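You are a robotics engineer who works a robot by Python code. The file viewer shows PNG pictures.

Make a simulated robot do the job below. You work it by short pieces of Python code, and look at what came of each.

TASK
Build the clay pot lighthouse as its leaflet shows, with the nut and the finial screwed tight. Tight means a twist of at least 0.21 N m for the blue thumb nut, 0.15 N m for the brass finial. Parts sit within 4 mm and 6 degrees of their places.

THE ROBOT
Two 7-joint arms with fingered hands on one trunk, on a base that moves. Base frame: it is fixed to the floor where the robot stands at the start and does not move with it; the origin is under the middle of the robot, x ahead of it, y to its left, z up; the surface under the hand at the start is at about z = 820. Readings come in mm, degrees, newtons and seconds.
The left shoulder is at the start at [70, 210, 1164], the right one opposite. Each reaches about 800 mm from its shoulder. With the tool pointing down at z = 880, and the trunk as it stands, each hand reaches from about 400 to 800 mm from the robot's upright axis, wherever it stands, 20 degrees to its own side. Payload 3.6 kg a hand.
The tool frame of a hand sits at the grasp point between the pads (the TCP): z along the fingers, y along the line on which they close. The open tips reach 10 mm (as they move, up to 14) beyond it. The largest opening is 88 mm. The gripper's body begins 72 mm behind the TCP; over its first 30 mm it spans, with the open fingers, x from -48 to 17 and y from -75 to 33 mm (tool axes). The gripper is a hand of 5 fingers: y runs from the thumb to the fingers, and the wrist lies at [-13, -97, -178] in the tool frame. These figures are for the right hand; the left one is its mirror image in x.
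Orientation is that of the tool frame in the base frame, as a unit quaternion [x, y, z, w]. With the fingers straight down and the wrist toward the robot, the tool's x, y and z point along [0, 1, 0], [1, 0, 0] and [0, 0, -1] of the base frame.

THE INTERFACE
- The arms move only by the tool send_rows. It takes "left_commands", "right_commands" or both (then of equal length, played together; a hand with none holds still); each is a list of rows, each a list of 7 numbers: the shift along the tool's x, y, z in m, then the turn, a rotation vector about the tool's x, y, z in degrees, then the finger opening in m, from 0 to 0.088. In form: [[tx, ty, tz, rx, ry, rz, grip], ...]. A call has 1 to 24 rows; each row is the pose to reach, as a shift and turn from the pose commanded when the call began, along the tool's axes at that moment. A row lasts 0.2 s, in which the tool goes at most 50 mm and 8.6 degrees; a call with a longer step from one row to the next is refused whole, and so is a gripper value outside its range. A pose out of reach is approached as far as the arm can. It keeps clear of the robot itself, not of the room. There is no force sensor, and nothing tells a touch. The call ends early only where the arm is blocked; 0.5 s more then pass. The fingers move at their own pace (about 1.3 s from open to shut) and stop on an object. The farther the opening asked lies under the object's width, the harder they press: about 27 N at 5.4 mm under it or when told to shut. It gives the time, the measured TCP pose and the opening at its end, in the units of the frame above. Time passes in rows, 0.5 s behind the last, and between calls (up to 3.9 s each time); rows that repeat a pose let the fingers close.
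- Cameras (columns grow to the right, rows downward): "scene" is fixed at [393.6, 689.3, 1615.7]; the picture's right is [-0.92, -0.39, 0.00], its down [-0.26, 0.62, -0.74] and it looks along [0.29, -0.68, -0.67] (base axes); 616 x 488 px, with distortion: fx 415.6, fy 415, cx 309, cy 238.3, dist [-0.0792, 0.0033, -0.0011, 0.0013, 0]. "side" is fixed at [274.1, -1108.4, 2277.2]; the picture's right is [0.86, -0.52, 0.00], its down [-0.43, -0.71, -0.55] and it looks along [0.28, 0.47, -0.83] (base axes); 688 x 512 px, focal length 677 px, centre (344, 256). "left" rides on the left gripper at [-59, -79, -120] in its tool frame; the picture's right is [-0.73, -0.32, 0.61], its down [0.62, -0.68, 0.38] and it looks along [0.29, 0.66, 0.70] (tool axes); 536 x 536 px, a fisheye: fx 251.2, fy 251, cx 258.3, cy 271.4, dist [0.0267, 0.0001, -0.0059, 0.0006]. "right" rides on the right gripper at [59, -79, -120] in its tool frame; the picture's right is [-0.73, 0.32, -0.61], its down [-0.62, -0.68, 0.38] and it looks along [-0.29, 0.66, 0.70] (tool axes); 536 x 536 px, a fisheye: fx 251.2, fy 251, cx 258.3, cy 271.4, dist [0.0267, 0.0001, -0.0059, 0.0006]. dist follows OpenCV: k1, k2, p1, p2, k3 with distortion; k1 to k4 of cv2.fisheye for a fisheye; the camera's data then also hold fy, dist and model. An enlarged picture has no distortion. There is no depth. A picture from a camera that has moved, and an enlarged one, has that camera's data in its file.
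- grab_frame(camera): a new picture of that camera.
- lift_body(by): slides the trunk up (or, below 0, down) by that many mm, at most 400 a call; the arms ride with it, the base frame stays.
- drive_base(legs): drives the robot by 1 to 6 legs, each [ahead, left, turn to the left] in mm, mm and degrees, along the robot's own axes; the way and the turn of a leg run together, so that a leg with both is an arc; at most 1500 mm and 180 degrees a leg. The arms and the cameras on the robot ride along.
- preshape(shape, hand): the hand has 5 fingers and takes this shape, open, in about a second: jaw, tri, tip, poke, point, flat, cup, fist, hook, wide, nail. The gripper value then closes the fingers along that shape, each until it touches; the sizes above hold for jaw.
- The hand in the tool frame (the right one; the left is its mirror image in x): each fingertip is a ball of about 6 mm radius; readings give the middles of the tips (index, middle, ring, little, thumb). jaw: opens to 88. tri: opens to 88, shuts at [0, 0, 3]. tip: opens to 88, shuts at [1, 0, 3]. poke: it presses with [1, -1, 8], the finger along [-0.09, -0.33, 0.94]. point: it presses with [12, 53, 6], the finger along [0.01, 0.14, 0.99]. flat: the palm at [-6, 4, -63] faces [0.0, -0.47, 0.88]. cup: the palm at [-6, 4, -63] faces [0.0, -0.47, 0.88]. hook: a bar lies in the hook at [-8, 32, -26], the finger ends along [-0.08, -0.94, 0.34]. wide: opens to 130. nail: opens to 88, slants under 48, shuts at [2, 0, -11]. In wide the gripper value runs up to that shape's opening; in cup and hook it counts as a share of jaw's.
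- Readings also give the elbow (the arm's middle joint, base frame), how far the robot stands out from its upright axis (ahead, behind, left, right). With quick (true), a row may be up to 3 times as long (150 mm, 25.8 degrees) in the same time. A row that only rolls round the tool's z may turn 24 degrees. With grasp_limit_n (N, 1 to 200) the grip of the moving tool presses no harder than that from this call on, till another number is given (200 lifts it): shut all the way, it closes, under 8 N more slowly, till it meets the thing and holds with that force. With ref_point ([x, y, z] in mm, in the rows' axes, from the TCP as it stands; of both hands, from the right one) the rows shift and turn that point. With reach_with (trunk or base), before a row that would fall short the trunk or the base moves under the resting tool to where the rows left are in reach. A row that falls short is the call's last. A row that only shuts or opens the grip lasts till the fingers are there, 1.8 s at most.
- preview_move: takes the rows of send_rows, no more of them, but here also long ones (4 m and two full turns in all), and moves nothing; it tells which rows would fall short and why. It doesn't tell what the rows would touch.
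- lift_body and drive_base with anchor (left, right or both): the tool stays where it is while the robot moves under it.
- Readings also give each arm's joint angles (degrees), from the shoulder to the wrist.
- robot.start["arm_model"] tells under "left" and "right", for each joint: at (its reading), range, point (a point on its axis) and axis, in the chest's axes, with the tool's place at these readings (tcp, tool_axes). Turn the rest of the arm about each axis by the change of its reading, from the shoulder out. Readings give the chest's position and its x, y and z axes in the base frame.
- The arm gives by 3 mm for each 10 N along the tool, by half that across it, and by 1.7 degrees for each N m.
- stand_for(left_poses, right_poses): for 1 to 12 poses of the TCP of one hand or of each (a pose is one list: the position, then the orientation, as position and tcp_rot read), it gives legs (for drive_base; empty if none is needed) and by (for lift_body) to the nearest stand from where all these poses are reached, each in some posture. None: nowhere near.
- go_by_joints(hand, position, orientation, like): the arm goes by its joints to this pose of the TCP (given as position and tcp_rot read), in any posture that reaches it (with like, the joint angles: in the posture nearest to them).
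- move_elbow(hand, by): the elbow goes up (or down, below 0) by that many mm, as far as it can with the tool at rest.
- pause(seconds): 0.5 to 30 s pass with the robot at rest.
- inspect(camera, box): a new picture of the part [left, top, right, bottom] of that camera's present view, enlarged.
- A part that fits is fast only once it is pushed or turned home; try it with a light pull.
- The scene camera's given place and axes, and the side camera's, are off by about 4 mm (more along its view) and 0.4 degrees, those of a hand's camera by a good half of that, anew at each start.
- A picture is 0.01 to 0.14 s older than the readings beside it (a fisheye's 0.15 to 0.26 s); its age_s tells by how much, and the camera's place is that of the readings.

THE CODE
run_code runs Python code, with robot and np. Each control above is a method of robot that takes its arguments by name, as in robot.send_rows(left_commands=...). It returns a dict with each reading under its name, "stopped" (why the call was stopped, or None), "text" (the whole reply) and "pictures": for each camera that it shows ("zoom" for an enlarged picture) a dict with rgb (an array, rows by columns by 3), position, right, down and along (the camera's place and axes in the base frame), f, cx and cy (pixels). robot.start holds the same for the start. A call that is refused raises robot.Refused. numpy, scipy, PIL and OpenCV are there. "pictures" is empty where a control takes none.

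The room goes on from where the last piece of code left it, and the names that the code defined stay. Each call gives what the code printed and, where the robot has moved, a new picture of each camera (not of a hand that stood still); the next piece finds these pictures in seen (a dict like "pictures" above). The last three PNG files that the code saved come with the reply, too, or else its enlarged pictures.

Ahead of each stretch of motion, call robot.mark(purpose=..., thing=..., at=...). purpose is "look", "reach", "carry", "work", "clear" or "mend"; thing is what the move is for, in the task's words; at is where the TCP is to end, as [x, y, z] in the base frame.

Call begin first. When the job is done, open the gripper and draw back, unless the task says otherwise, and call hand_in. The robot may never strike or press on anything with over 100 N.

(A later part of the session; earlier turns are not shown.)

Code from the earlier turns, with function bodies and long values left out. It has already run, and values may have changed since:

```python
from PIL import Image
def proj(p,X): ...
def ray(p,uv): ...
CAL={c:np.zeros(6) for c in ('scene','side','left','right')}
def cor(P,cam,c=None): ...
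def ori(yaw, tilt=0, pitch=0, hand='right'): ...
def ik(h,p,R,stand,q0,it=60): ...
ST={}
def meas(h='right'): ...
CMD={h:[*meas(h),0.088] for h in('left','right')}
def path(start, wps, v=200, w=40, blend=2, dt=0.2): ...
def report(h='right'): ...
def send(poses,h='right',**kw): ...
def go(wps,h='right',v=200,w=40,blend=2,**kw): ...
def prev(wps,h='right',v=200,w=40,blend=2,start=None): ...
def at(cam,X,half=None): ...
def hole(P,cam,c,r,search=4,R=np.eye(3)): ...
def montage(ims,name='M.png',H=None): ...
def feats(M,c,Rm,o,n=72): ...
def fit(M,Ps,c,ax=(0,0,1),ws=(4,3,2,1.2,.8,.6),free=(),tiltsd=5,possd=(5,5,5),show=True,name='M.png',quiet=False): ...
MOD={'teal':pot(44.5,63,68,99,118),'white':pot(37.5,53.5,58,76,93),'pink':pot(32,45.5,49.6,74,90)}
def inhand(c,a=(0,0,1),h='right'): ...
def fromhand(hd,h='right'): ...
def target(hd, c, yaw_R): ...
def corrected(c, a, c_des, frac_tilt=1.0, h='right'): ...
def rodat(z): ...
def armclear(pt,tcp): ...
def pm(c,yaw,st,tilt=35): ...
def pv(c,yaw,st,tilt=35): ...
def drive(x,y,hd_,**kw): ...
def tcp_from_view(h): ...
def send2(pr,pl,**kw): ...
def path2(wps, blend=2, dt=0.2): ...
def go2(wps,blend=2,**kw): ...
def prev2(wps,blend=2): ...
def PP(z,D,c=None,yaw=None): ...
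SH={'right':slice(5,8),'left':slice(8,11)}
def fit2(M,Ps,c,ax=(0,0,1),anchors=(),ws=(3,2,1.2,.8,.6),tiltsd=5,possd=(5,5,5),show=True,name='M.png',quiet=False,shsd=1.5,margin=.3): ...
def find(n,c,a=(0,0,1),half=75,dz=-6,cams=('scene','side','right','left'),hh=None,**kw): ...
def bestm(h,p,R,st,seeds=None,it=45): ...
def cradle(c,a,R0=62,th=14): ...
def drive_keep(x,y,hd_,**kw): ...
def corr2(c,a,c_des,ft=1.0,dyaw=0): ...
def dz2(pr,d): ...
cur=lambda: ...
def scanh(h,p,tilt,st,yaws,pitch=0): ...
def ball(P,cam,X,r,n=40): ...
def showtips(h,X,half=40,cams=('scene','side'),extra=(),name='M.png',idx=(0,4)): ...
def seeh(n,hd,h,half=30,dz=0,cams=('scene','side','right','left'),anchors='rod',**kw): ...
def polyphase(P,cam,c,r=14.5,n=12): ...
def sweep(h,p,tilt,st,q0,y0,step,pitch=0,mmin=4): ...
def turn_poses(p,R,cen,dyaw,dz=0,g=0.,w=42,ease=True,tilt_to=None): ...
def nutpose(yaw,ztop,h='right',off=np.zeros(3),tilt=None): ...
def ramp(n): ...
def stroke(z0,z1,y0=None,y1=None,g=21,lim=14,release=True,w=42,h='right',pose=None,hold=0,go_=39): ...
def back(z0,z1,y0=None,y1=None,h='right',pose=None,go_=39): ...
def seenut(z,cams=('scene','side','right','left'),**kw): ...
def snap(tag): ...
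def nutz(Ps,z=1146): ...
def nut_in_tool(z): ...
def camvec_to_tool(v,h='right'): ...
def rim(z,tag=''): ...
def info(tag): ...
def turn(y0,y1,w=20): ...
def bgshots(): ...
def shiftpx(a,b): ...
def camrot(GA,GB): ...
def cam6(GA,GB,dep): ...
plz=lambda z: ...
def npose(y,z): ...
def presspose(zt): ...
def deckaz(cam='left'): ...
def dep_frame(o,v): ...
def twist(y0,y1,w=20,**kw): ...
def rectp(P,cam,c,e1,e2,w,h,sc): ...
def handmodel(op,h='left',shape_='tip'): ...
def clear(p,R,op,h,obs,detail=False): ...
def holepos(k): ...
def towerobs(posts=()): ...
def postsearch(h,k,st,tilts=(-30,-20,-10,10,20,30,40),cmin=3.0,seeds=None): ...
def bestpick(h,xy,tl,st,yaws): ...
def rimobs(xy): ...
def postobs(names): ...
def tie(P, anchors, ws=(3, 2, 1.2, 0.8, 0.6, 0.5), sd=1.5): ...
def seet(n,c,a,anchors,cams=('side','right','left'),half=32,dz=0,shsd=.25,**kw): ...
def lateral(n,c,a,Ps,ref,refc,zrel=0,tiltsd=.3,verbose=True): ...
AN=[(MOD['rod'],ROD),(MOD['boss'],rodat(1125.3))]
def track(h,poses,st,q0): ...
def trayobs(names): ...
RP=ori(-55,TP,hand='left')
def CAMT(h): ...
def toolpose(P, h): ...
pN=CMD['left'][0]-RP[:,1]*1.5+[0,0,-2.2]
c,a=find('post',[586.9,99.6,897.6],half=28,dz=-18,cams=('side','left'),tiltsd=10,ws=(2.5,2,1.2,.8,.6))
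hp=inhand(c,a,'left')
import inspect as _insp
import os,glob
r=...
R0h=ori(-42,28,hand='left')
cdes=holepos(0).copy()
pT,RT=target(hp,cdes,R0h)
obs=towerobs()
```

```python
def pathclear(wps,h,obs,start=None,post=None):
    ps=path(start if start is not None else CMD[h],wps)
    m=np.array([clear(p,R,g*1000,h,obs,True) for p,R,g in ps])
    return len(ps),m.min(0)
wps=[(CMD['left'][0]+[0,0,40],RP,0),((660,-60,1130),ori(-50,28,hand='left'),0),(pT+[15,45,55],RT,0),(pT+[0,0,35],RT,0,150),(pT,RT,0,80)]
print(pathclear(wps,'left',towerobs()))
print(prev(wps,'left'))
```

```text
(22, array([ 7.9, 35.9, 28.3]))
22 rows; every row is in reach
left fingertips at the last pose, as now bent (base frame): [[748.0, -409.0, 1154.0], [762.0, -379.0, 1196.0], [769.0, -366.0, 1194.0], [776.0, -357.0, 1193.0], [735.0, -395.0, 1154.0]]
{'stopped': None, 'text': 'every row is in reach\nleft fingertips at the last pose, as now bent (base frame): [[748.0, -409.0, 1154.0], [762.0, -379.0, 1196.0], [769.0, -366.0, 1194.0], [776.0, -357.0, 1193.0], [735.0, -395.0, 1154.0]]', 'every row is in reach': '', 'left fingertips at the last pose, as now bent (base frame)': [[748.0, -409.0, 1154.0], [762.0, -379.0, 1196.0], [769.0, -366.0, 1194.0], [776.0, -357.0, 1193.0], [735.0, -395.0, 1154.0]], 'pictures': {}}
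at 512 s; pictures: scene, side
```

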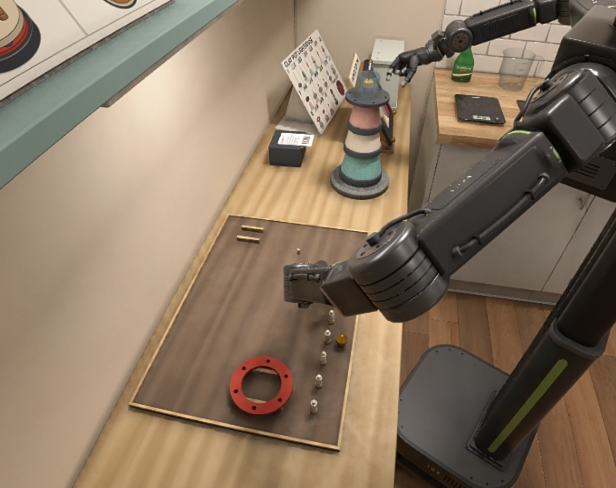

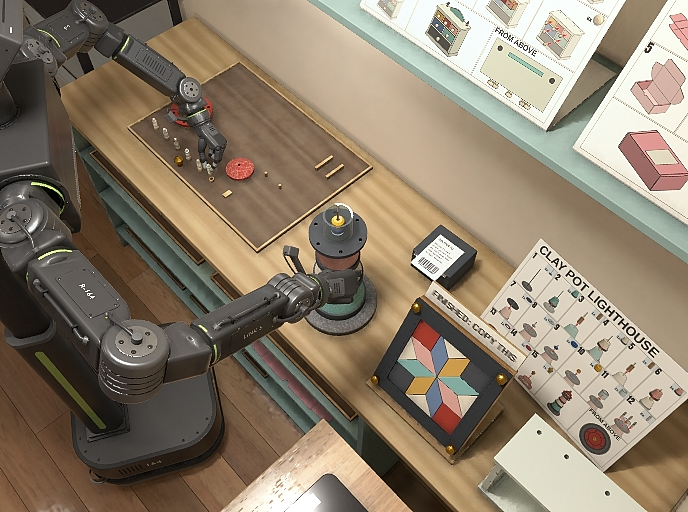

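```python
pT2=pT+[0,2.0,2.5]
robot.mark(purpose='carry',thing='white post 1 to its hole in the deck',at=[float(x) for x in pT+[0,0,-15]])
wps=[(CMD['left'][0]+[0,0,40],RP,0),((660,-60,1130),ori(-50,28,hand='left'),0),(pT2+[15,45,55],RT,0),(pT2+[0,0,35],RT,0,150),(pT2,RT,0,80)]
go(wps,'left')
report('left')
```

```text
left t 516.6 pos [ 745.  -402.9 1158.6] err [ 1.4 -5.3 -1.3] rot err [ 0.17 -0.21 -0.06] open 8.2 q [83.3, -7.5, -85.3, 33.4, 99.5, -45.4, 15.4] chest z 1363.0 stopped None
left t 516.6 pos [ 745.  -402.9 1158.6] err [ 1.4 -5.3 -1.3] rot err [ 0.17 -0.21 -0.06] open 8.2 q [83.3, -7.5, -85.3, 33.4, 99.5, -45.4, 15.4] chest z 1363.0 stopped None
at 517 s; pictures: scene, left, side
```

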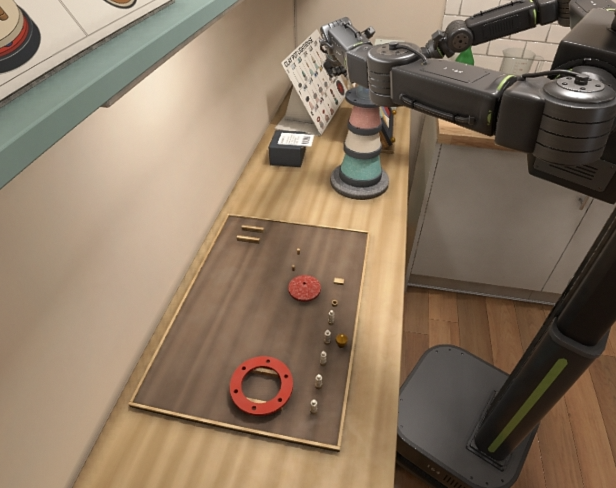

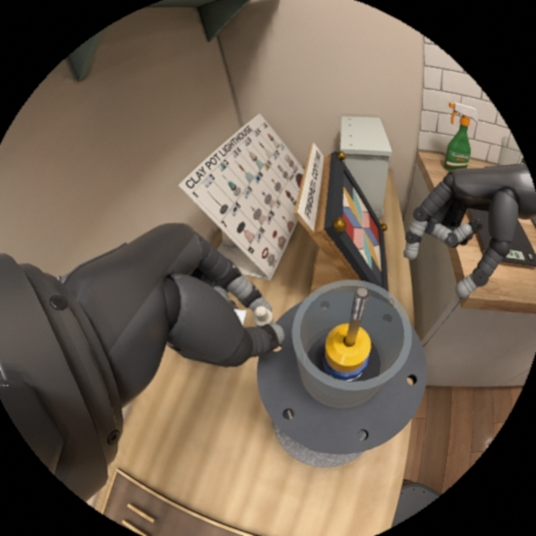

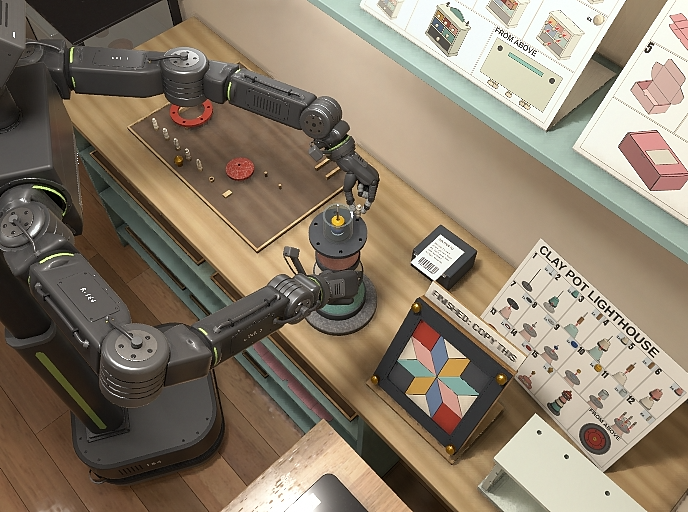

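```python
cpost,apost=fromhand(hp,'left'); print(cpost,apost)
X=holepos(0)+[0,0,20]
Ps={}
ims=[]
for cam in ['left','right','side']:
    P_=at(cam,X,38); Ps[cam]=P_
    ims.append(P_['rgb'])
montage(ims,'M.png',H=650)
```

```text
[ 743.83052336 -403.84674125 1170.49240778] [-0.00361872 -0.00301064  0.99998892]
at 517 s; pictures: M.png
```

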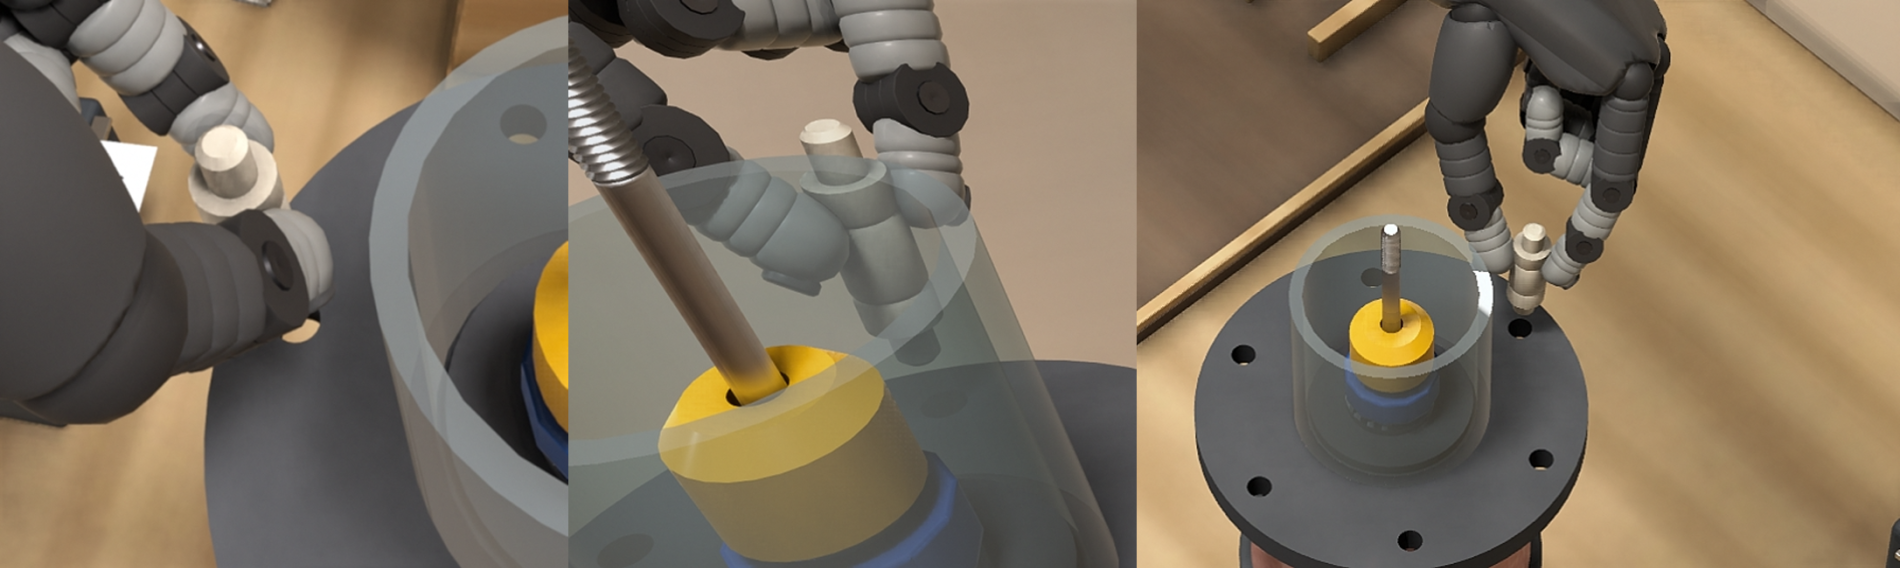

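```python
print(AN)
print(MOD['boss'],MOD['deck'])
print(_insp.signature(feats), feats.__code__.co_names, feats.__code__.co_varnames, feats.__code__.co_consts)
print(SH)
Ps={}
ims=[]
for cam in ['left','right','side']:
    P_=at(cam,holepos(0)+[0,0,24],28); Ps[cam]=P_
    try:
        print(cam,hole(P_,cam,holepos(0),3.8))
    except Exception as e: print(cam,e)
    ims.append(P_['rgb'])
montage(ims,'M.png',H=750)
```

```text
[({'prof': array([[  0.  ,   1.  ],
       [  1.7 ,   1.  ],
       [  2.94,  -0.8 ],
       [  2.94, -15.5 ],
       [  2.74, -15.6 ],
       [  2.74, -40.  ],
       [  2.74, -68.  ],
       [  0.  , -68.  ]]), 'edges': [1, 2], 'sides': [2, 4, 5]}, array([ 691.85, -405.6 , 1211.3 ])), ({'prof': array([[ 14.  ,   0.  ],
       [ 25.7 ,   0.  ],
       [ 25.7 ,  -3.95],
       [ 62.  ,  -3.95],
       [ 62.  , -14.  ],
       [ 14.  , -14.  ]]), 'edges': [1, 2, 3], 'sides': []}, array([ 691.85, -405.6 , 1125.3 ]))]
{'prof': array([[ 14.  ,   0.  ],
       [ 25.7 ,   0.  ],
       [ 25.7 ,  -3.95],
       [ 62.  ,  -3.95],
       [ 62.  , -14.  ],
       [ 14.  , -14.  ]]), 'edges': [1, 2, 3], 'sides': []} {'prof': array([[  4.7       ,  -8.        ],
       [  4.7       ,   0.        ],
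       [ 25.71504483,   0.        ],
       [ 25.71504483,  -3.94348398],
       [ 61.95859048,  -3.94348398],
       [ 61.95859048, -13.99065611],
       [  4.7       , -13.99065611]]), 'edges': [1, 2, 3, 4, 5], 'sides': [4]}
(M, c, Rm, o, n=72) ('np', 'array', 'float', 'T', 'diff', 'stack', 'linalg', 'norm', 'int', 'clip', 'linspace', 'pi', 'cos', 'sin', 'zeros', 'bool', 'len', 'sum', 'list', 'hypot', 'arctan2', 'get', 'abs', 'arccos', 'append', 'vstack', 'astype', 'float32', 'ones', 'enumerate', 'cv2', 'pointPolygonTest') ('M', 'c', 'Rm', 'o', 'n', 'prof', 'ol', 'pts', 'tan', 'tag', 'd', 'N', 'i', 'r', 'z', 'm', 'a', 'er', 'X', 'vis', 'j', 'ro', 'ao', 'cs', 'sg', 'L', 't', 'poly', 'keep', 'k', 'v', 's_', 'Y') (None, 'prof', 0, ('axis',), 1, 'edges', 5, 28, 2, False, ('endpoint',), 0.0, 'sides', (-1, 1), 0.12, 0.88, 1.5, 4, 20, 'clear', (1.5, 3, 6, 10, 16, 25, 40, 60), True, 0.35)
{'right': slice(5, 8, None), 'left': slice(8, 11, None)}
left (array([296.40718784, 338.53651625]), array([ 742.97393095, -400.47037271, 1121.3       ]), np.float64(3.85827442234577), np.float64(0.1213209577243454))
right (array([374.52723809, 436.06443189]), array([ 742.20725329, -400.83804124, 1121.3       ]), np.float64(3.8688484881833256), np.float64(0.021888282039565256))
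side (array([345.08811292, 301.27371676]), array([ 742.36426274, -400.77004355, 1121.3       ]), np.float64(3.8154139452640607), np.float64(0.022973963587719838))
at 517 s; pictures: M.png
```

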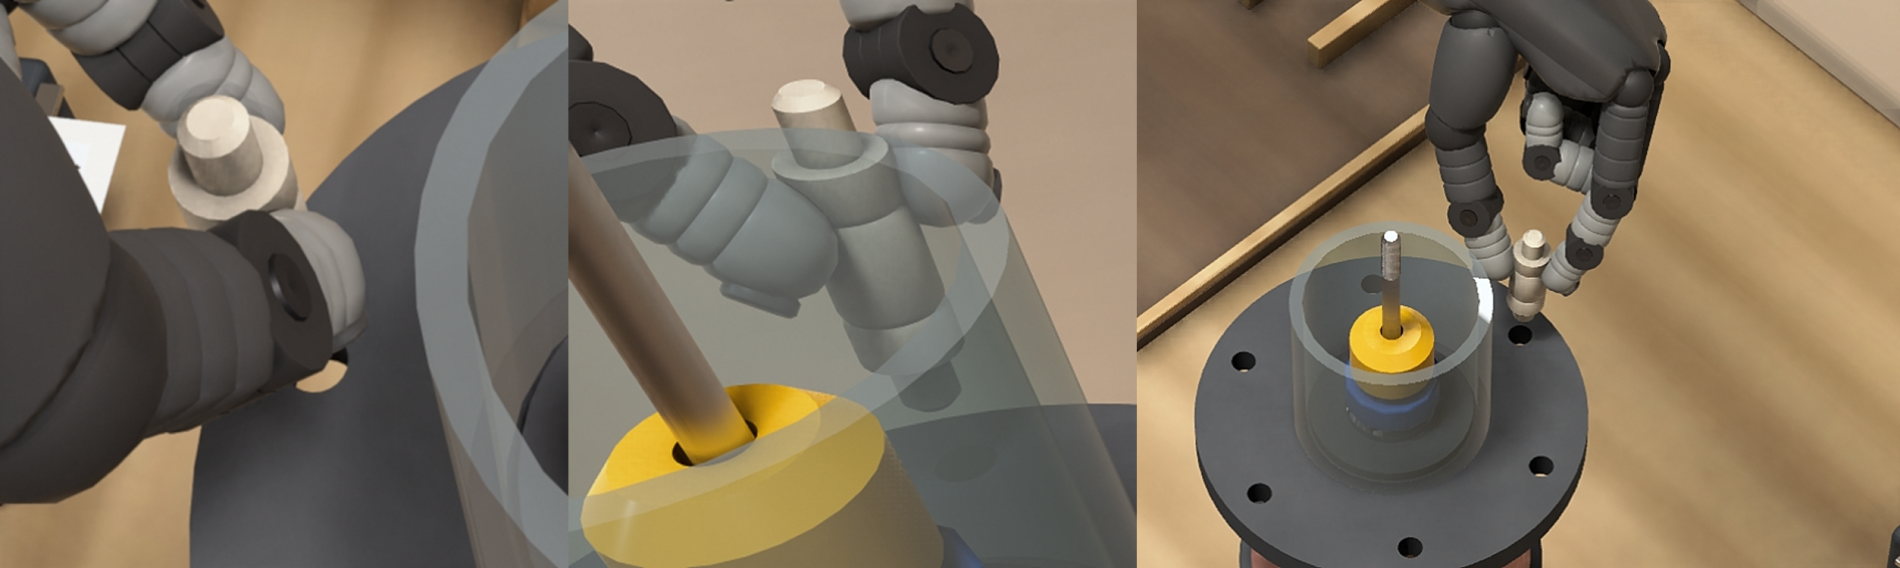

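```python
def tieholes(P_,cam,ks,verbose=True):
    ds=[]
    for k in ks:
        try:
            uv,c_,r_,e_=hole(P_,cam,holepos(k),3.8)
            ok=abs(r_-3.83)<0.22 and e_<0.14
            if verbose: print(' ',cam,k,(c_-holepos(k)).round(2)[:2],round(float(r_),2),round(float(e_),3),ok)
            if ok: ds.append(holepos(k)-c_)
        except Exception as e: 
            if verbose: print(' ',cam,k,'fail')
    Q=dict(P_)
    if ds: Q['position']=np.array(P_['position'],float)+np.mean(ds,0)
    return Q,len(ds)
MOD['post']={'prof':np.array([[0,1.2],[2.2,1.2],[3.45,0],[3.45,-6.7],[5.9,-6.7],[5.9,-11.8],[5.9,-25.1],[5.9,-33.2],[3.45,-33.2],[3.45,-39.9],[2.2,-41.1],[0,-41.1]]),'edges':[2,3,4,7,9,10],'sides':[2,4,5,6,8]}
Qs={cam:tieholes(Ps[cam],cam,[0])[0] for cam in Ps}
res=fit2(MOD['post'],Qs,cpost,apost,shsd=0.05,tiltsd=3)
print(res)
```

```text
left 0 [0.48 0.07] 3.86 0.121 True
  right 0 [-0.29 -0.29] 3.87 0.022 True
  side 0 [-0.13 -0.23] 3.82 0.023 True
Traceback (most recent call last):
  File "code170", line 16, in <module>
    res=fit2(MOD['post'],Qs,cpost,apost,shsd=0.05,tiltsd=3)
  File "code79", line 9, in fit2
    if 'g' not in P: P['g']=cv2.GaussianBlur(np.sqrt(P['rgb'].astype(np.float32)+4),(0,0),0.8)
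                                                     ~^^^^^^^
TypeError: string indices must be integers, not 'str'
at 517 s; pictures: none, as the robot has not moved
```

```python
print(type(find.Ps),[ (type(x), [type(y) for y in x] if isinstance(x,(list,tuple)) else None) for x in find.Ps])
res=fit2(MOD['post'],[(cam,Qs[cam]) for cam in Qs] if isinstance(find.Ps[0][0],str) else [(Qs[cam],cam) for cam in Qs],cpost,apost,shsd=0.05,tiltsd=3)
print(res)
```

```text
<class 'list'> [(<class 'dict'>, None), (<class 'dict'>, None)]
Traceback (most recent call last):
  File "code171", line 2, in <module>
    res=fit2(MOD['post'],[(cam,Qs[cam]) for cam in Qs] if isinstance(find.Ps[0][0],str) else [(Qs[cam],cam) for cam in Qs],cpost,apost,shsd=0.05,tiltsd=3)
                                                                     ~~~~~~~~~~^^^
KeyError: 0
at 517 s; pictures: none, as the robot has not moved
```

```python
print([k for k in find.Ps[0]], [k for k in Qs['left']])
res=fit2(MOD['post'],[Qs[cam] for cam in Qs],cpost,apost,shsd=0.05,tiltsd=3)
print(res)
```

```text
['position', 'right', 'down', 'along', 'f', 'cx', 'cy', 'age_s', 'rgb', 'cam', 'g'] ['position', 'right', 'down', 'along', 'f', 'cx', 'cy', 'age_s', 'rgb', 'cam']
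fit [ 745.81 -401.75 1170.62] tilt [ 4.16 -1.43] camshift [ 0.  -0.1 -0.2  0.1 -0.   0. ] inl [('le', 91, 124), ('ri', 98, 125), ('si', 99, 142)]
(array([ 745.8063806 , -401.7485115 , 1170.62150506]), array([ 0.07252878, -0.02495839,  0.99705399]), array([ 0.00131033, -0.08302644, -0.17388594]))
at 517 s; pictures: M.png
```

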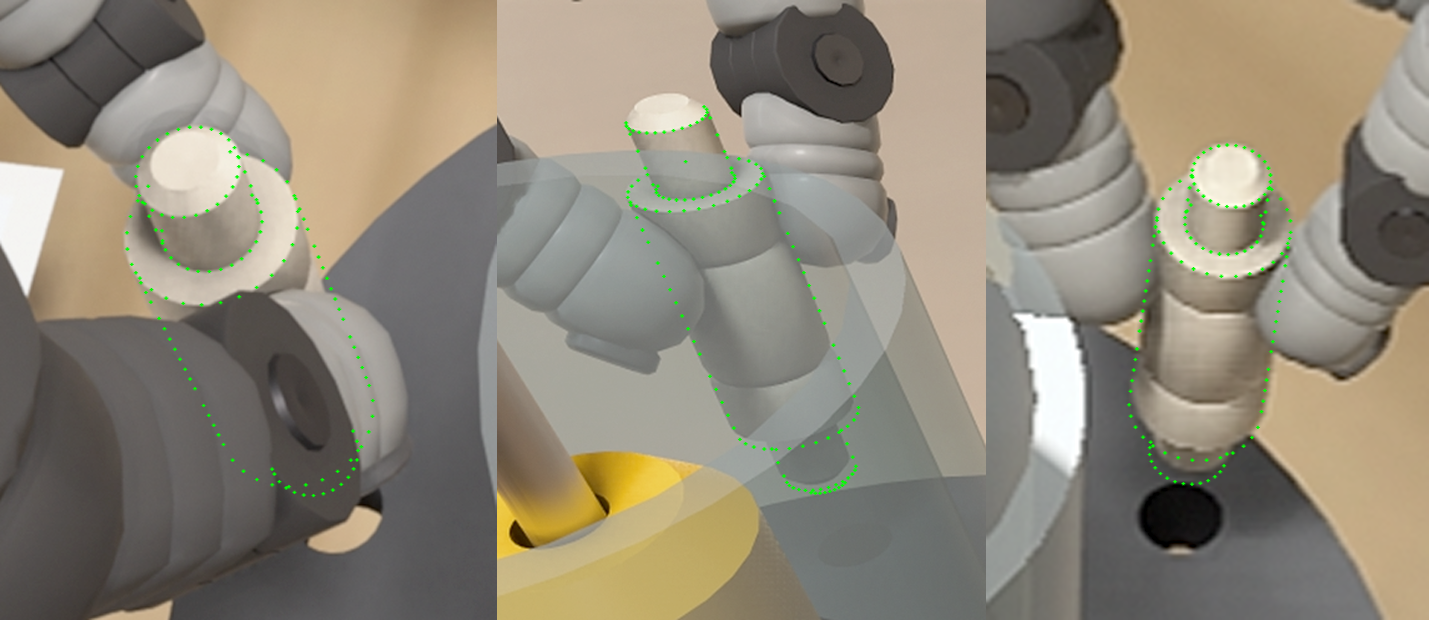

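```python
c_p,a_p=res[0],res[1]
ims=[]
for cam in ['right','side']:
    P_=at(cam,c_p-a_p*20,24)
    Q,_=tieholes(Ps[cam],cam,[0],False)
    P_['position']=np.array(P_['position'])+(Q['position']-np.array(Ps[cam]['position']))
    o=np.array(cor(P_,cam)['position']); vd=(c_p-a_p*20)-o; vd/=np.linalg.norm(vd)
    e1=np.cross(vd,a_p); e1/=np.linalg.norm(e1)
    im=rectp(P_,cam,c_p-a_p*20,e1,-a_p,24,56,16)
    im=np.ascontiguousarray(im)
    print(im.shape)
    ims.append(im)
montage(ims,'M.png')
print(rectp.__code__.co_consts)
```

```text
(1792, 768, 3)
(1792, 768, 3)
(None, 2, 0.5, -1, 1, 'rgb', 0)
at 517 s; pictures: M.png
```

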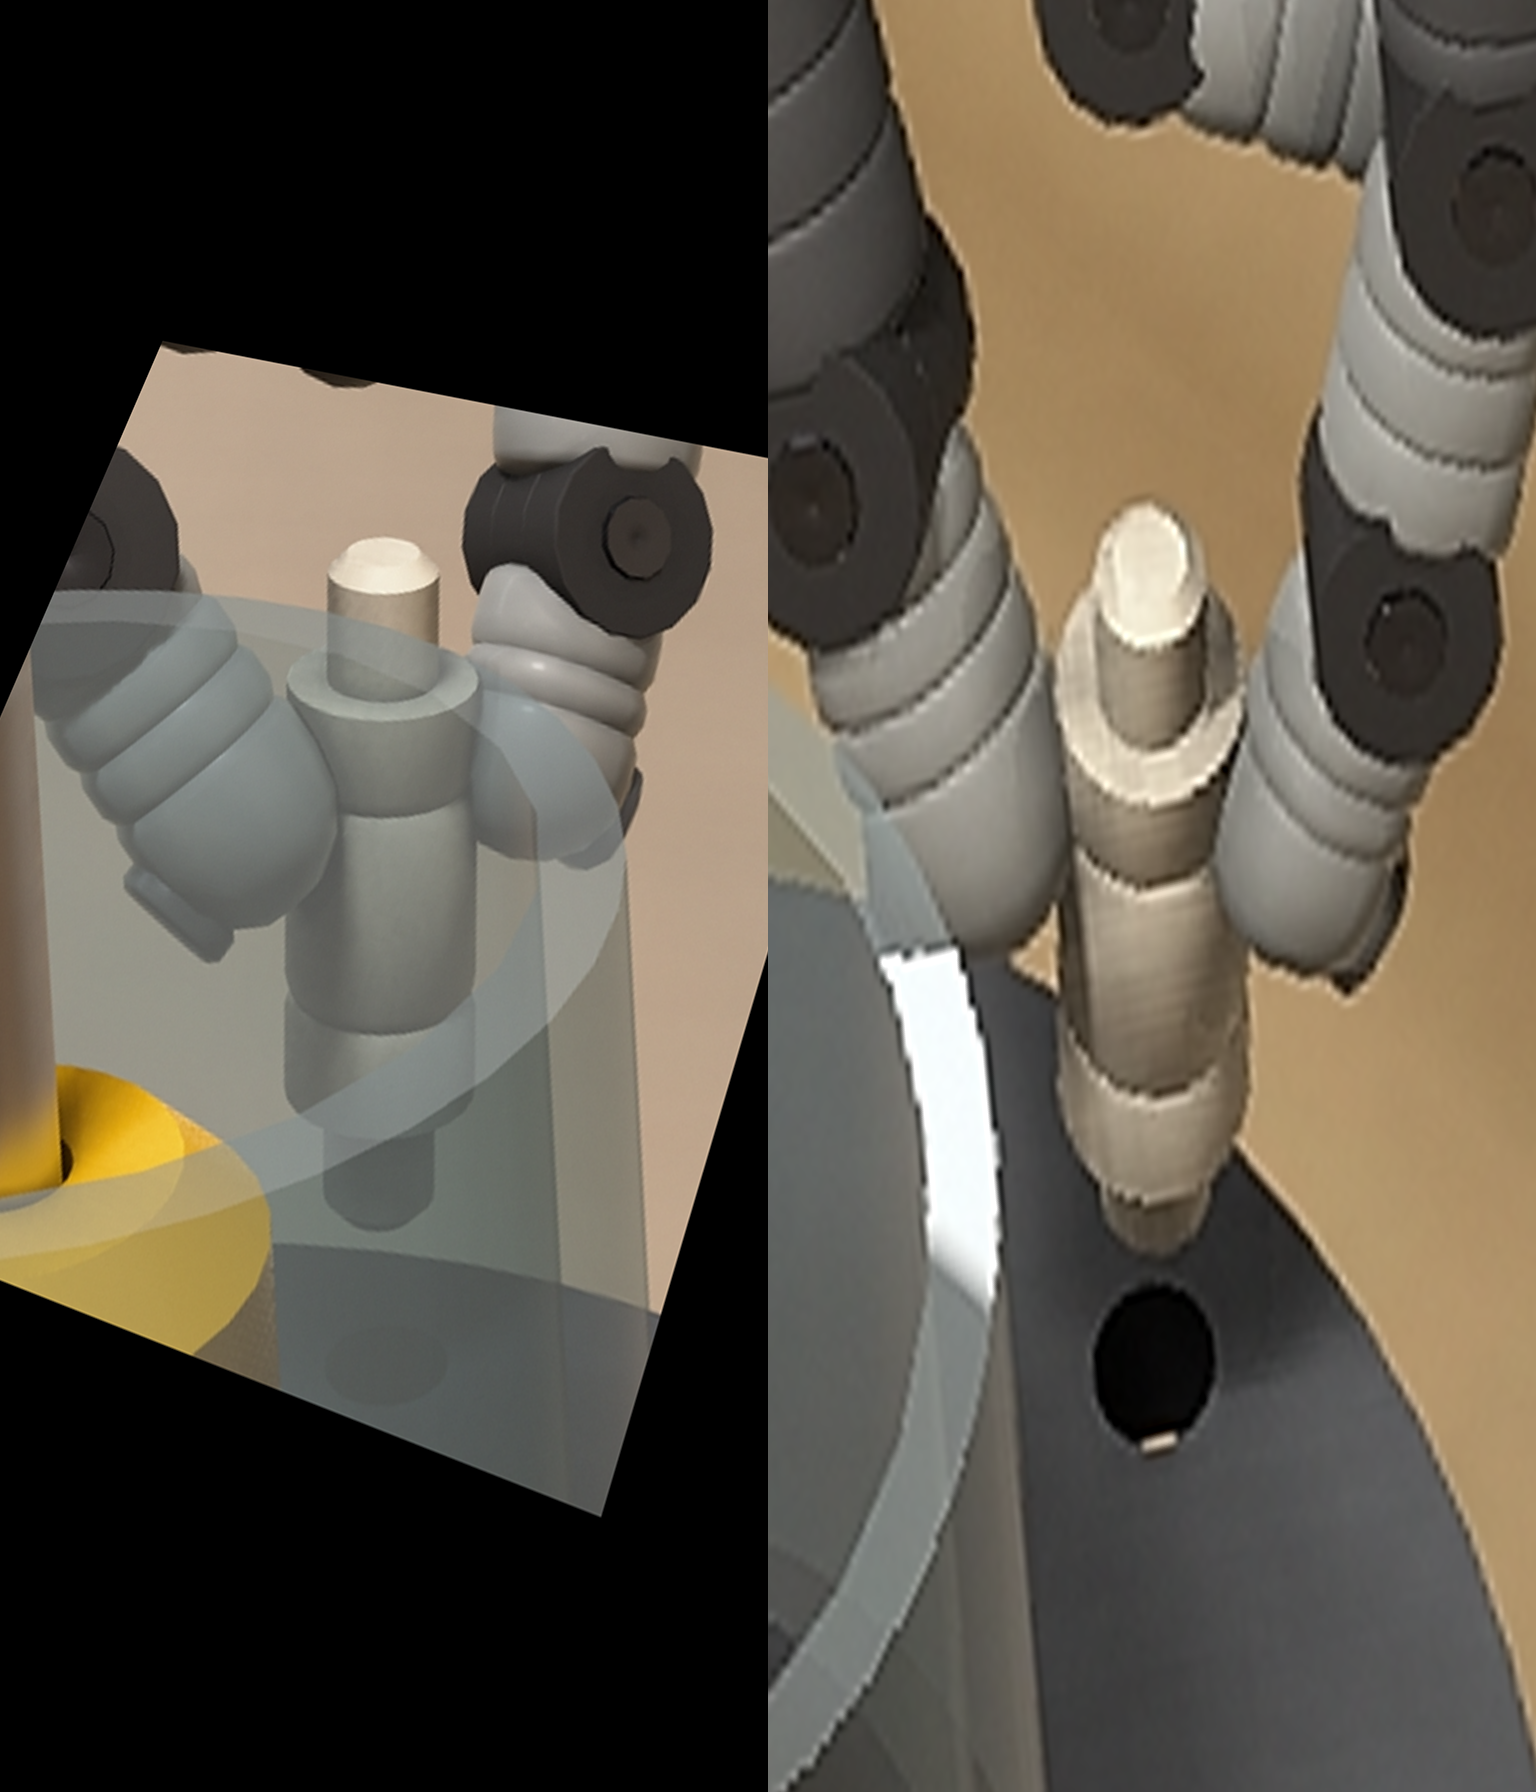

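```python
def postmod(L=25.5,pl=6.8,g=6.2,rg=5.5):
    z0=-pl; z1=-pl-L
    return {'prof':np.array([[0,1.2],[2.2,1.2],[3.45,0],[3.45,z0],[5.9,z0],[5.9,z0-g+0.8],[rg,z0-g],[5.9,z0-g-0.8],[5.9,z1+g+0.8],[rg,z1+g],[5.9,z1+g-0.8],[5.9,z1],[3.45,z1],[3.45,z1-pl],[2.2,z1-pl-1.2],[0,z1-pl-1.2]]),'edges':[2,3,4,6,9,11,13,14],'sides':[2,4,7,10,12],'clear':0}
for L in [24.5,25,25.5,26]:
    M_=postmod(L); M_.pop('clear')
    r_=fit2(M_,[Qs[cam] for cam in Qs],c_p,a_p,shsd=0.05,tiltsd=5,show=(L==25))
    print(L,'tip',(r_[0]-r_[1]*(L+14.8)-holepos(0)).round(2))
```

```text
fit [ 745.81 -401.76 1170.7 ] tilt [ 3.95 -1.57] camshift [ 0.  -0.1 -0.2  0.1 -0.   0. ] inl [('le', 100, 139), ('ri', 102, 145), ('si', 124, 168)]
24.5 tip [ 0.61 -0.14 10.21]
fit [ 745.87 -401.76 1170.77] tilt [ 4.03 -1.62] camshift [ 0.  -0.1 -0.   0.2 -0.   0. ] inl [('le', 102, 141), ('ri', 115, 155), ('si', 129, 169)]
25 tip [ 0.58 -0.08  9.78]
fit [ 745.83 -401.76 1170.83] tilt [ 3.44 -2.05] camshift [ 0.  -0.1 -0.   0.2 -0.   0. ] inl [('le', 100, 141), ('ri', 140, 157), ('si', 135, 168)]
25.5 tip [0.9  0.23 9.33]
fit [ 745.68 -401.79 1170.81] tilt [ 2.46 -2.71] camshift [-0.   0.  -0.2  0.1 -0.   0. ] inl [('le', 94, 127), ('ri', 140, 158), ('si', 136, 170)]
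26 tip [1.43 0.68 8.8 ]
at 517 s; pictures: M.png
```

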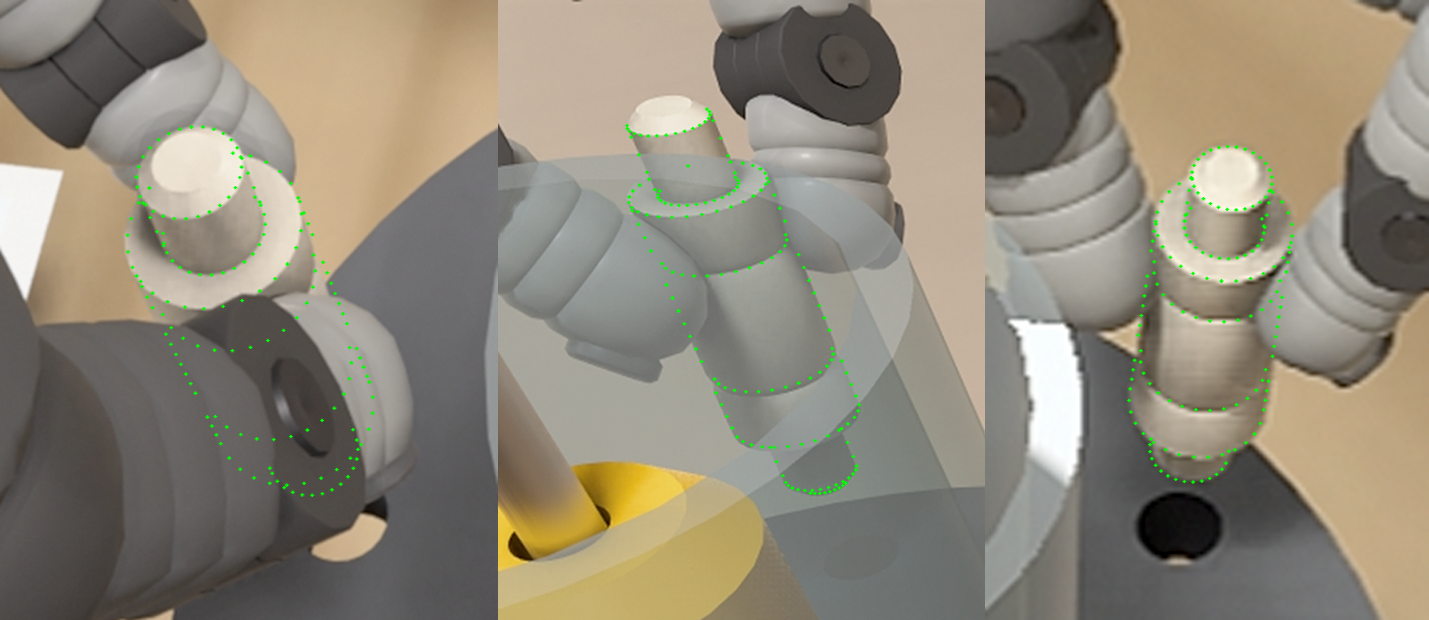

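```python
PLEN=40.6
MOD['post']=postmod(25.8); MOD['post'].pop('clear')
r_=fit2(MOD['post'],[Qs[cam] for cam in Qs],c_p,a_p,shsd=0.05,tiltsd=5,show=False)
c_p,a_p=r_[0],r_[1]; tip=c_p-a_p*PLEN; print(tip-holepos(0))
pm_,Rm_=meas('left')
for fr in [0,0.5,1.0]:
    p_c,R_c=corrected(tip,a_p,holepos(0)+[0,0,-8],fr,'left')
    real=p_c+(pm_-CMD['left'][0])
    print(fr,p_c.round(1),clear(real,R_c,8.3,'left',towerobs(),True),clear(real,R_c,18,'left',towerobs(),True),clear(real,R_c,22,'left',towerobs(),True))
```

```text
fit [ 745.72 -401.78 1170.8 ] tilt [ 2.81 -2.48] camshift [ 0.  -0.  -0.1  0.1  0.   0. ] inl [('le', 98, 132), ('ri', 137, 157), ('si', 137, 169)]
[1.23083851 0.52600966 8.99188061]
0 [ 742.4 -398.2 1142.9] [ 5.  33.  12.5] [ 3.4 31.4 12.5] [ 2.6 30.6 12.5]
0.5 [ 741.7 -397.5 1142.8] [ 4.5 32.5 12. ] [ 2.9 30.9 11.9] [ 2.2 30.2 11.9]
1.0 [ 740.9 -396.9 1142.7] [ 4.  32.  11.6] [ 2.4 30.4 11.3] [ 1.8 29.8 11.2]
at 517 s; pictures: none, as the robot has not moved
```

```python
def seepost(k,c,a,cams=('left','right','side'),ks=None,show=True,half=28):
    Ql=[]
    for cam in cams:
        P_=at(cam,c-np.array(a)*22,half)
        kk=ks.get(cam,[k]) if ks else [k]
        if kk==[k]:
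            Q,n_=tieholes(P_,cam,kk)
        else:
            Pw=at(cam,rodat(1121.3),68)
            Qw,n_=tieholes(Pw,cam,kk)
            Q=dict(P_); Q['position']=np.array(P_['position'],float)+(Qw['position']-np.array(Pw['position'],float))
        Ql.append(Q)
    seepost.Q=Ql
    r_=fit2(MOD['post'],Ql,c,a,shsd=0.05,tiltsd=5,show=show)
    tip=r_[0]-r_[1]*PLEN
    print('tip-hole',(tip-holepos(k)).round(2))
    return r_[0],r_[1],tip
p_c,R_c=corrected(tip,a_p,holepos(0)+[0,0,2.0],1.0,'left')
go([(p_c,R_c,0,30)],'left',w=10)
c_p,a_p,tip=seepost(0,holepos(0)+[0,0,2+PLEN],np.array([0,0,1.]),ks={'left':[1,2,3,4,5],'right':[2,3,4],'side':[2,3,4,5]})
```

```text
left t 518.4 pos [ 741.5 -398.3 1152.5] err [ 0.6 -1.4 -0.2] rot err [ 0.43  0.3  -0.16] open 8.2 q [82.2, -2.7, -87.4, 42.9, 95.9, -39.9, 20.7] chest z 1363.0 stopped None
  left 1 [-0.02 -0.32] 3.79 0.017 True
  left 2 [ 0.32 -0.23] 3.79 0.022 True
  left 3 [0.41 0.12] 3.79 0.025 True
  left 4 [0.16 0.19] 3.81 0.018 True
  left 5 [-0.09  0.09] 3.8 0.039 True
  right 2 [-0.4   0.41] 3.83 0.013 True
  right 3 [-0.45  0.34] 3.84 0.012 True
  right 4 [-0.32  0.24] 3.84 0.011 True
  side 2 [-0.36 -0.15] 3.82 0.03 True
  side 3 [-0.43 -0.25] 3.83 0.031 True
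  side 4 [-0.38 -0.34] 3.84 0.023 True
  side 5 [-0.27 -0.3 ] 3.83 0.036 True
fit [ 741.79 -398.02 1163.8 ] tilt [-1.63  1.05] camshift [ 0.   1.3 -0.   0.9  0.6  0. ] inl [('le', 95, 137), ('ri', 138, 150), ('si', 128, 167)]
tip-hole [0.44 1.78 1.93]
at 518 s; pictures: scene, left, side, M.png
```

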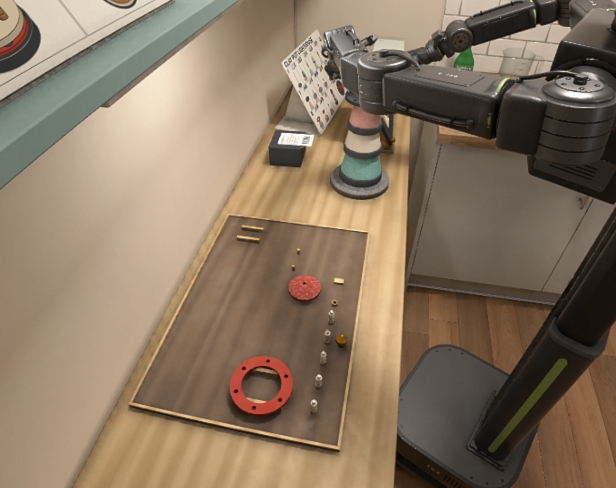

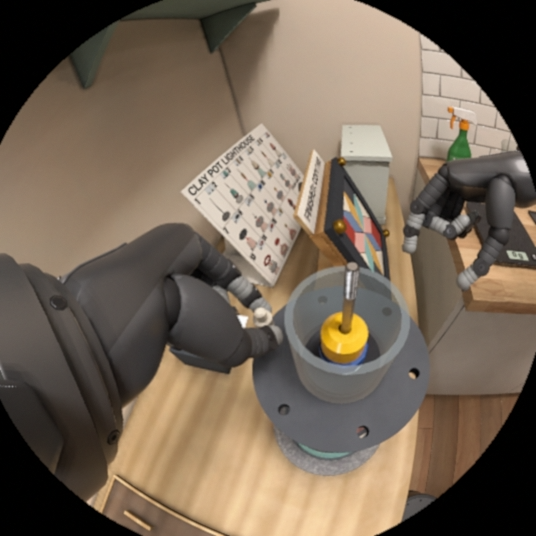

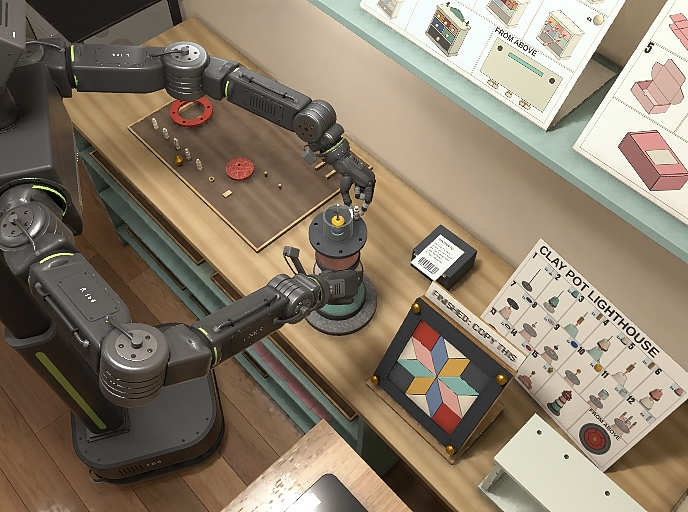

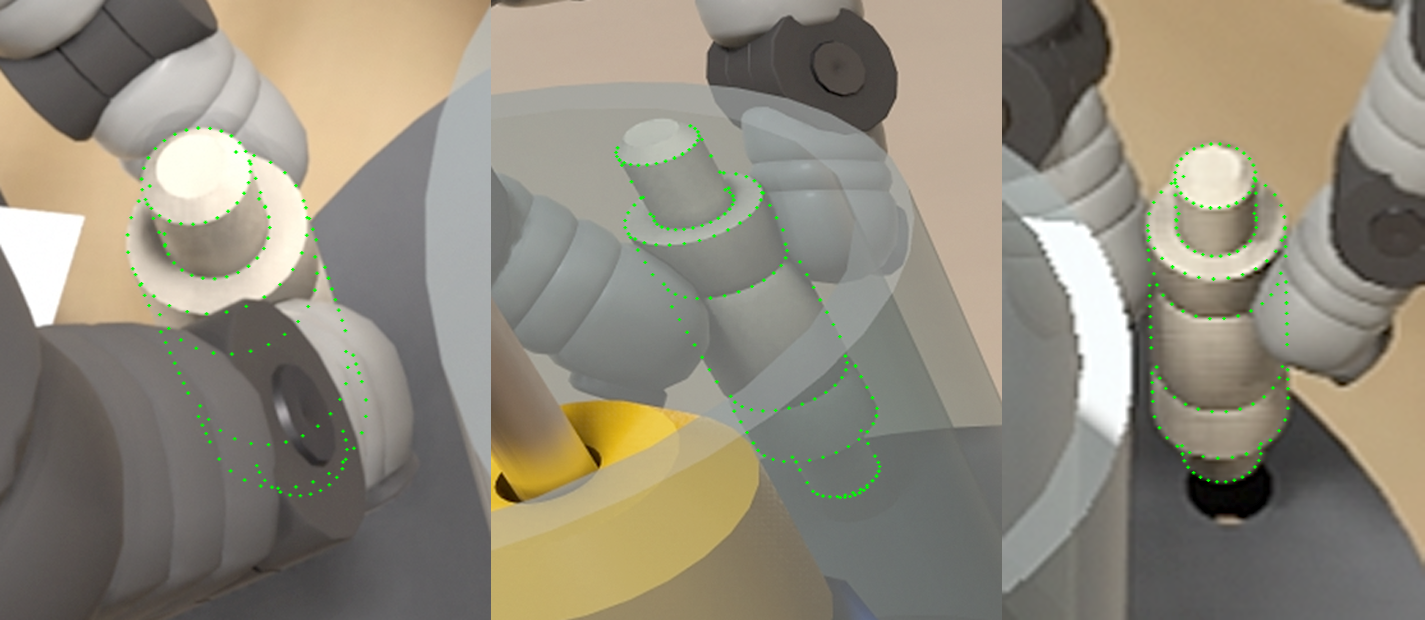

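```python
r_=fit(MOD['post'],seepost.Q,holepos(0)+[0,0.5,2+PLEN],(0,0,1),ws=(2,1.2,0.8,0.6,0.4))
print(r_[0],r_[1],(r_[0]-r_[1]*PLEN-holepos(0)).round(2))
for pr_ in [(0,1),(0,2),(1,2)]:
    r2=fit(MOD['post'],[seepost.Q[i] for i in pr_],r_[0],r_[1],ws=(2,1.2,0.8,0.6,0.4),show=False)
    print(pr_,(r2[0]-r2[1]*PLEN-holepos(0)).round(2))
```

```text
fit [ 741.69 -399.36 1163.87] axis tilt [-1.61  0.98] inl [('left', 87, 127), ('right', 146, 148), ('side', 46, 167)]
[ 741.69343251 -399.362888   1163.86777902] [-0.02810903  0.01718217  0.99945718] [0.34 0.48 1.99]
fit [ 741.72 -399.38 1163.85] axis tilt [-1.6   0.96] inl [('left', 87, 126), ('right', 144, 147)]
(0, 1) [0.36 0.48 1.97]
fit [ 741.13 -398.8  1165.05] axis tilt [-2.06  1.11] inl [('left', 92, 122), ('side', 136, 167)]
(0, 2) [0.09 0.96 3.19]
fit [ 741.57 -399.44 1163.95] axis tilt [-1.62  0.96] inl [('right', 146, 147), ('side', 41, 167)]
(1, 2) [0.22 0.43 2.07]
at 518 s; pictures: M.png
```

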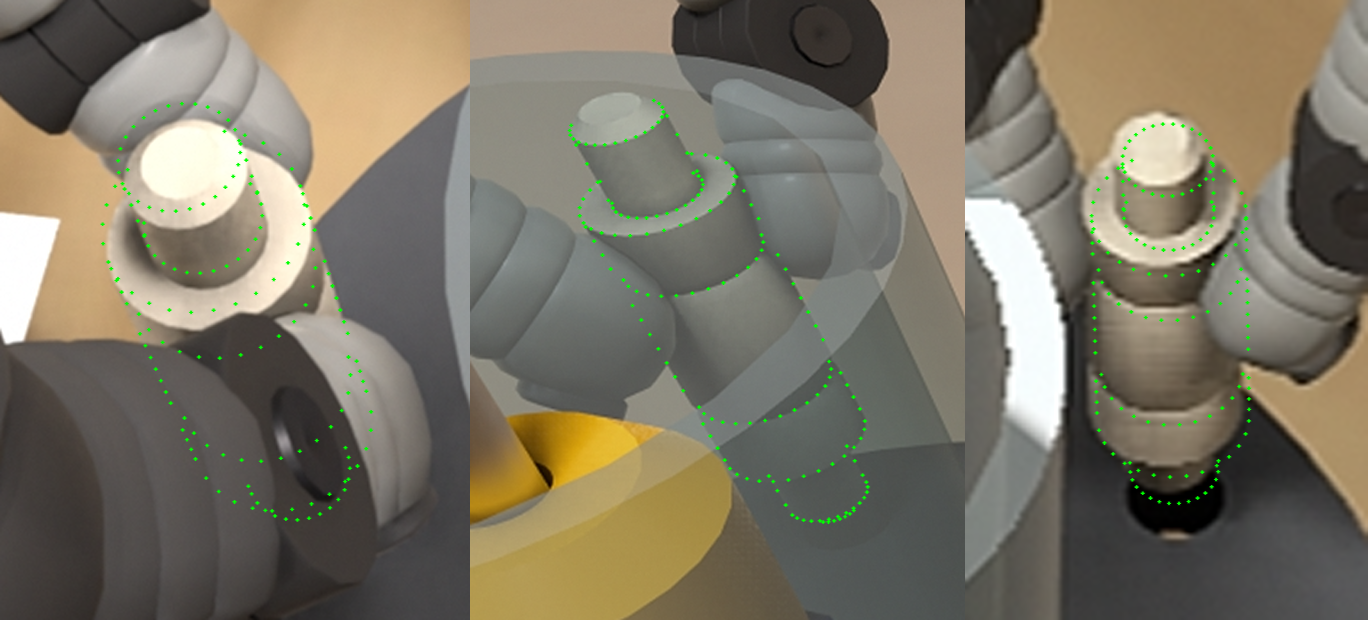

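```python
def seepost(k,c,a,cams=('left','right','side'),ks=None,show=True,half=28):
    Ql=[]
    for cam in cams:
        kk=ks.get(cam,[k]) if ks else [k]
        Pw=at(cam,rodat(1121.3),68)
        P_=at(cam,c-np.array(a)*22,half)
        Qw,n_=tieholes(Pw,cam,kk)
        dp=np.array(P_['position'],float)-np.array(Pw['position'],float)
        if np.linalg.norm(dp)>0.05: print('  moved?',cam,dp.round(2))
        Q=dict(P_); Q['position']=np.array(P_['position'],float)+(Qw['position']-np.array(Pw['position'],float))
        Ql.append(Q)
    seepost.Q=Ql
    r_=fit(MOD['post'],Ql,c,a,ws=(3,2,1.2,0.8,0.6,0.4),show=show)
    tip=r_[0]-r_[1]*PLEN
    print('tip-hole',(tip-holepos(k)).round(2))
    return r_[0],r_[1],tip
c_p,a_p,tip=seepost(0,holepos(0)+[-0.7,1.5,2+PLEN],r_[1],ks={'left':[1,2,3,4,5],'right':[2,3,4],'side':[2,3,4,5]})
```

```text
left 1 [-0.02 -0.32] 3.79 0.017 True
  left 2 [ 0.32 -0.23] 3.79 0.021 True
  left 3 [0.41 0.12] 3.79 0.024 True
  left 4 [0.18 0.18] 3.8 0.02 True
  left 5 [-0.09  0.07] 3.8 0.034 True
  right 2 [-0.4   0.41] 3.84 0.012 True
  right 3 [-0.44  0.34] 3.84 0.013 True
  right 4 [-0.32  0.24] 3.84 0.011 True
  side 2 [-0.36 -0.15] 3.83 0.028 True
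  side 3 [-0.43 -0.25] 3.83 0.031 True
  side 4 [-0.38 -0.34] 3.84 0.023 True
  side 5 [-0.27 -0.31] 3.83 0.036 True
fit [ 741.67 -399.36 1163.87] axis tilt [-1.55  1.06] inl [('left', 85, 122), ('right', 143, 147), ('side', 36, 167)]
tip-hole [0.27 0.43 1.99]
at 518 s; pictures: M.png
```

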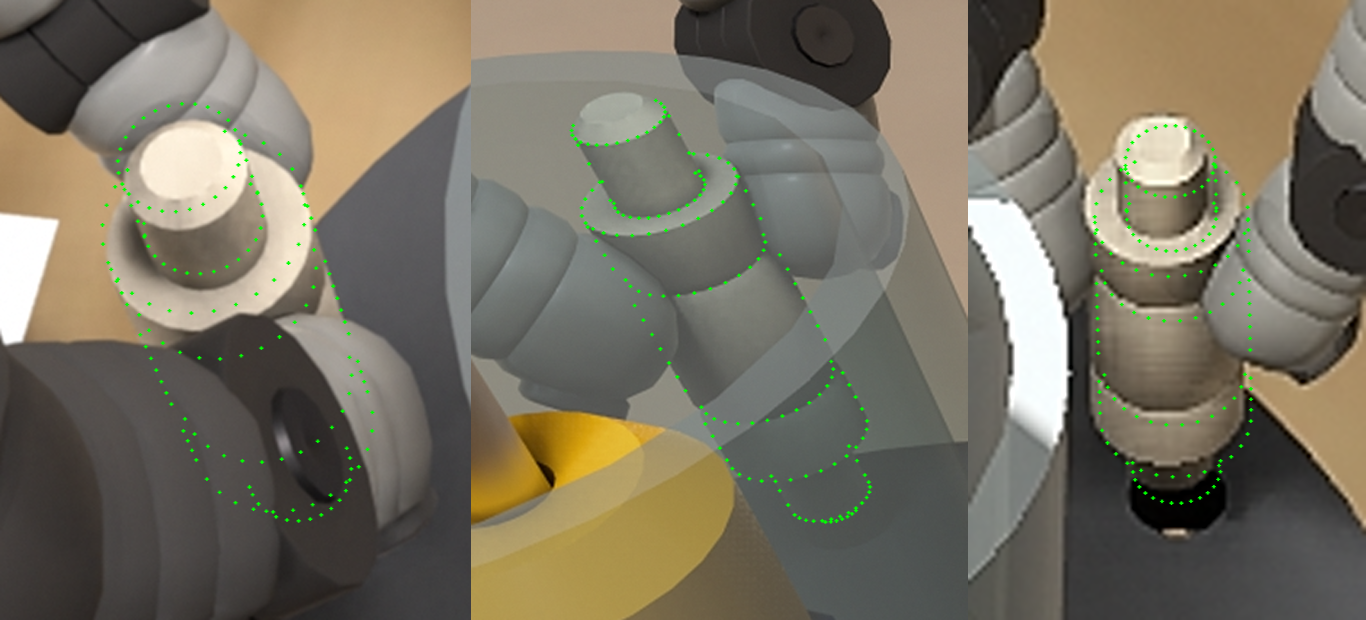

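```python
def corP(P_,cam):
    Q=dict(cor(P_,cam)); return Q
Pw=at('right',rodat(1150),75); Qc=corP(Pw,'right'); print([k for k in Qc], Qc.get('cam'))
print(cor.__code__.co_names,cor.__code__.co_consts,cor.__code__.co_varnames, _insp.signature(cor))
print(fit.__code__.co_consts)
print(CAL.keys() if hasattr(CAL,'keys') else CAL)
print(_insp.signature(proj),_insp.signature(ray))
```

```text
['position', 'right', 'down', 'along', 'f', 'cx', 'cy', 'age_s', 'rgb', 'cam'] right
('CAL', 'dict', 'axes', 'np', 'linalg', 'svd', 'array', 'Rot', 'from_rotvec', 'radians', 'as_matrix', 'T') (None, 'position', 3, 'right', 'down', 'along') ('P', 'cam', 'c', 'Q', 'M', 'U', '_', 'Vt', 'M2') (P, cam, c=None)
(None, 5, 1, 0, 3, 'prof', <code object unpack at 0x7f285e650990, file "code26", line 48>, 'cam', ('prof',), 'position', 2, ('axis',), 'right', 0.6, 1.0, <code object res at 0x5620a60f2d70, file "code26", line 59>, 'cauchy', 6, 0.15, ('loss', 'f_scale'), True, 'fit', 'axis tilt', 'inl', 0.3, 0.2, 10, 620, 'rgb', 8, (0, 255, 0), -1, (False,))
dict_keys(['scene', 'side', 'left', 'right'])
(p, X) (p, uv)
at 518 s; pictures: 1149_zoom.png
```

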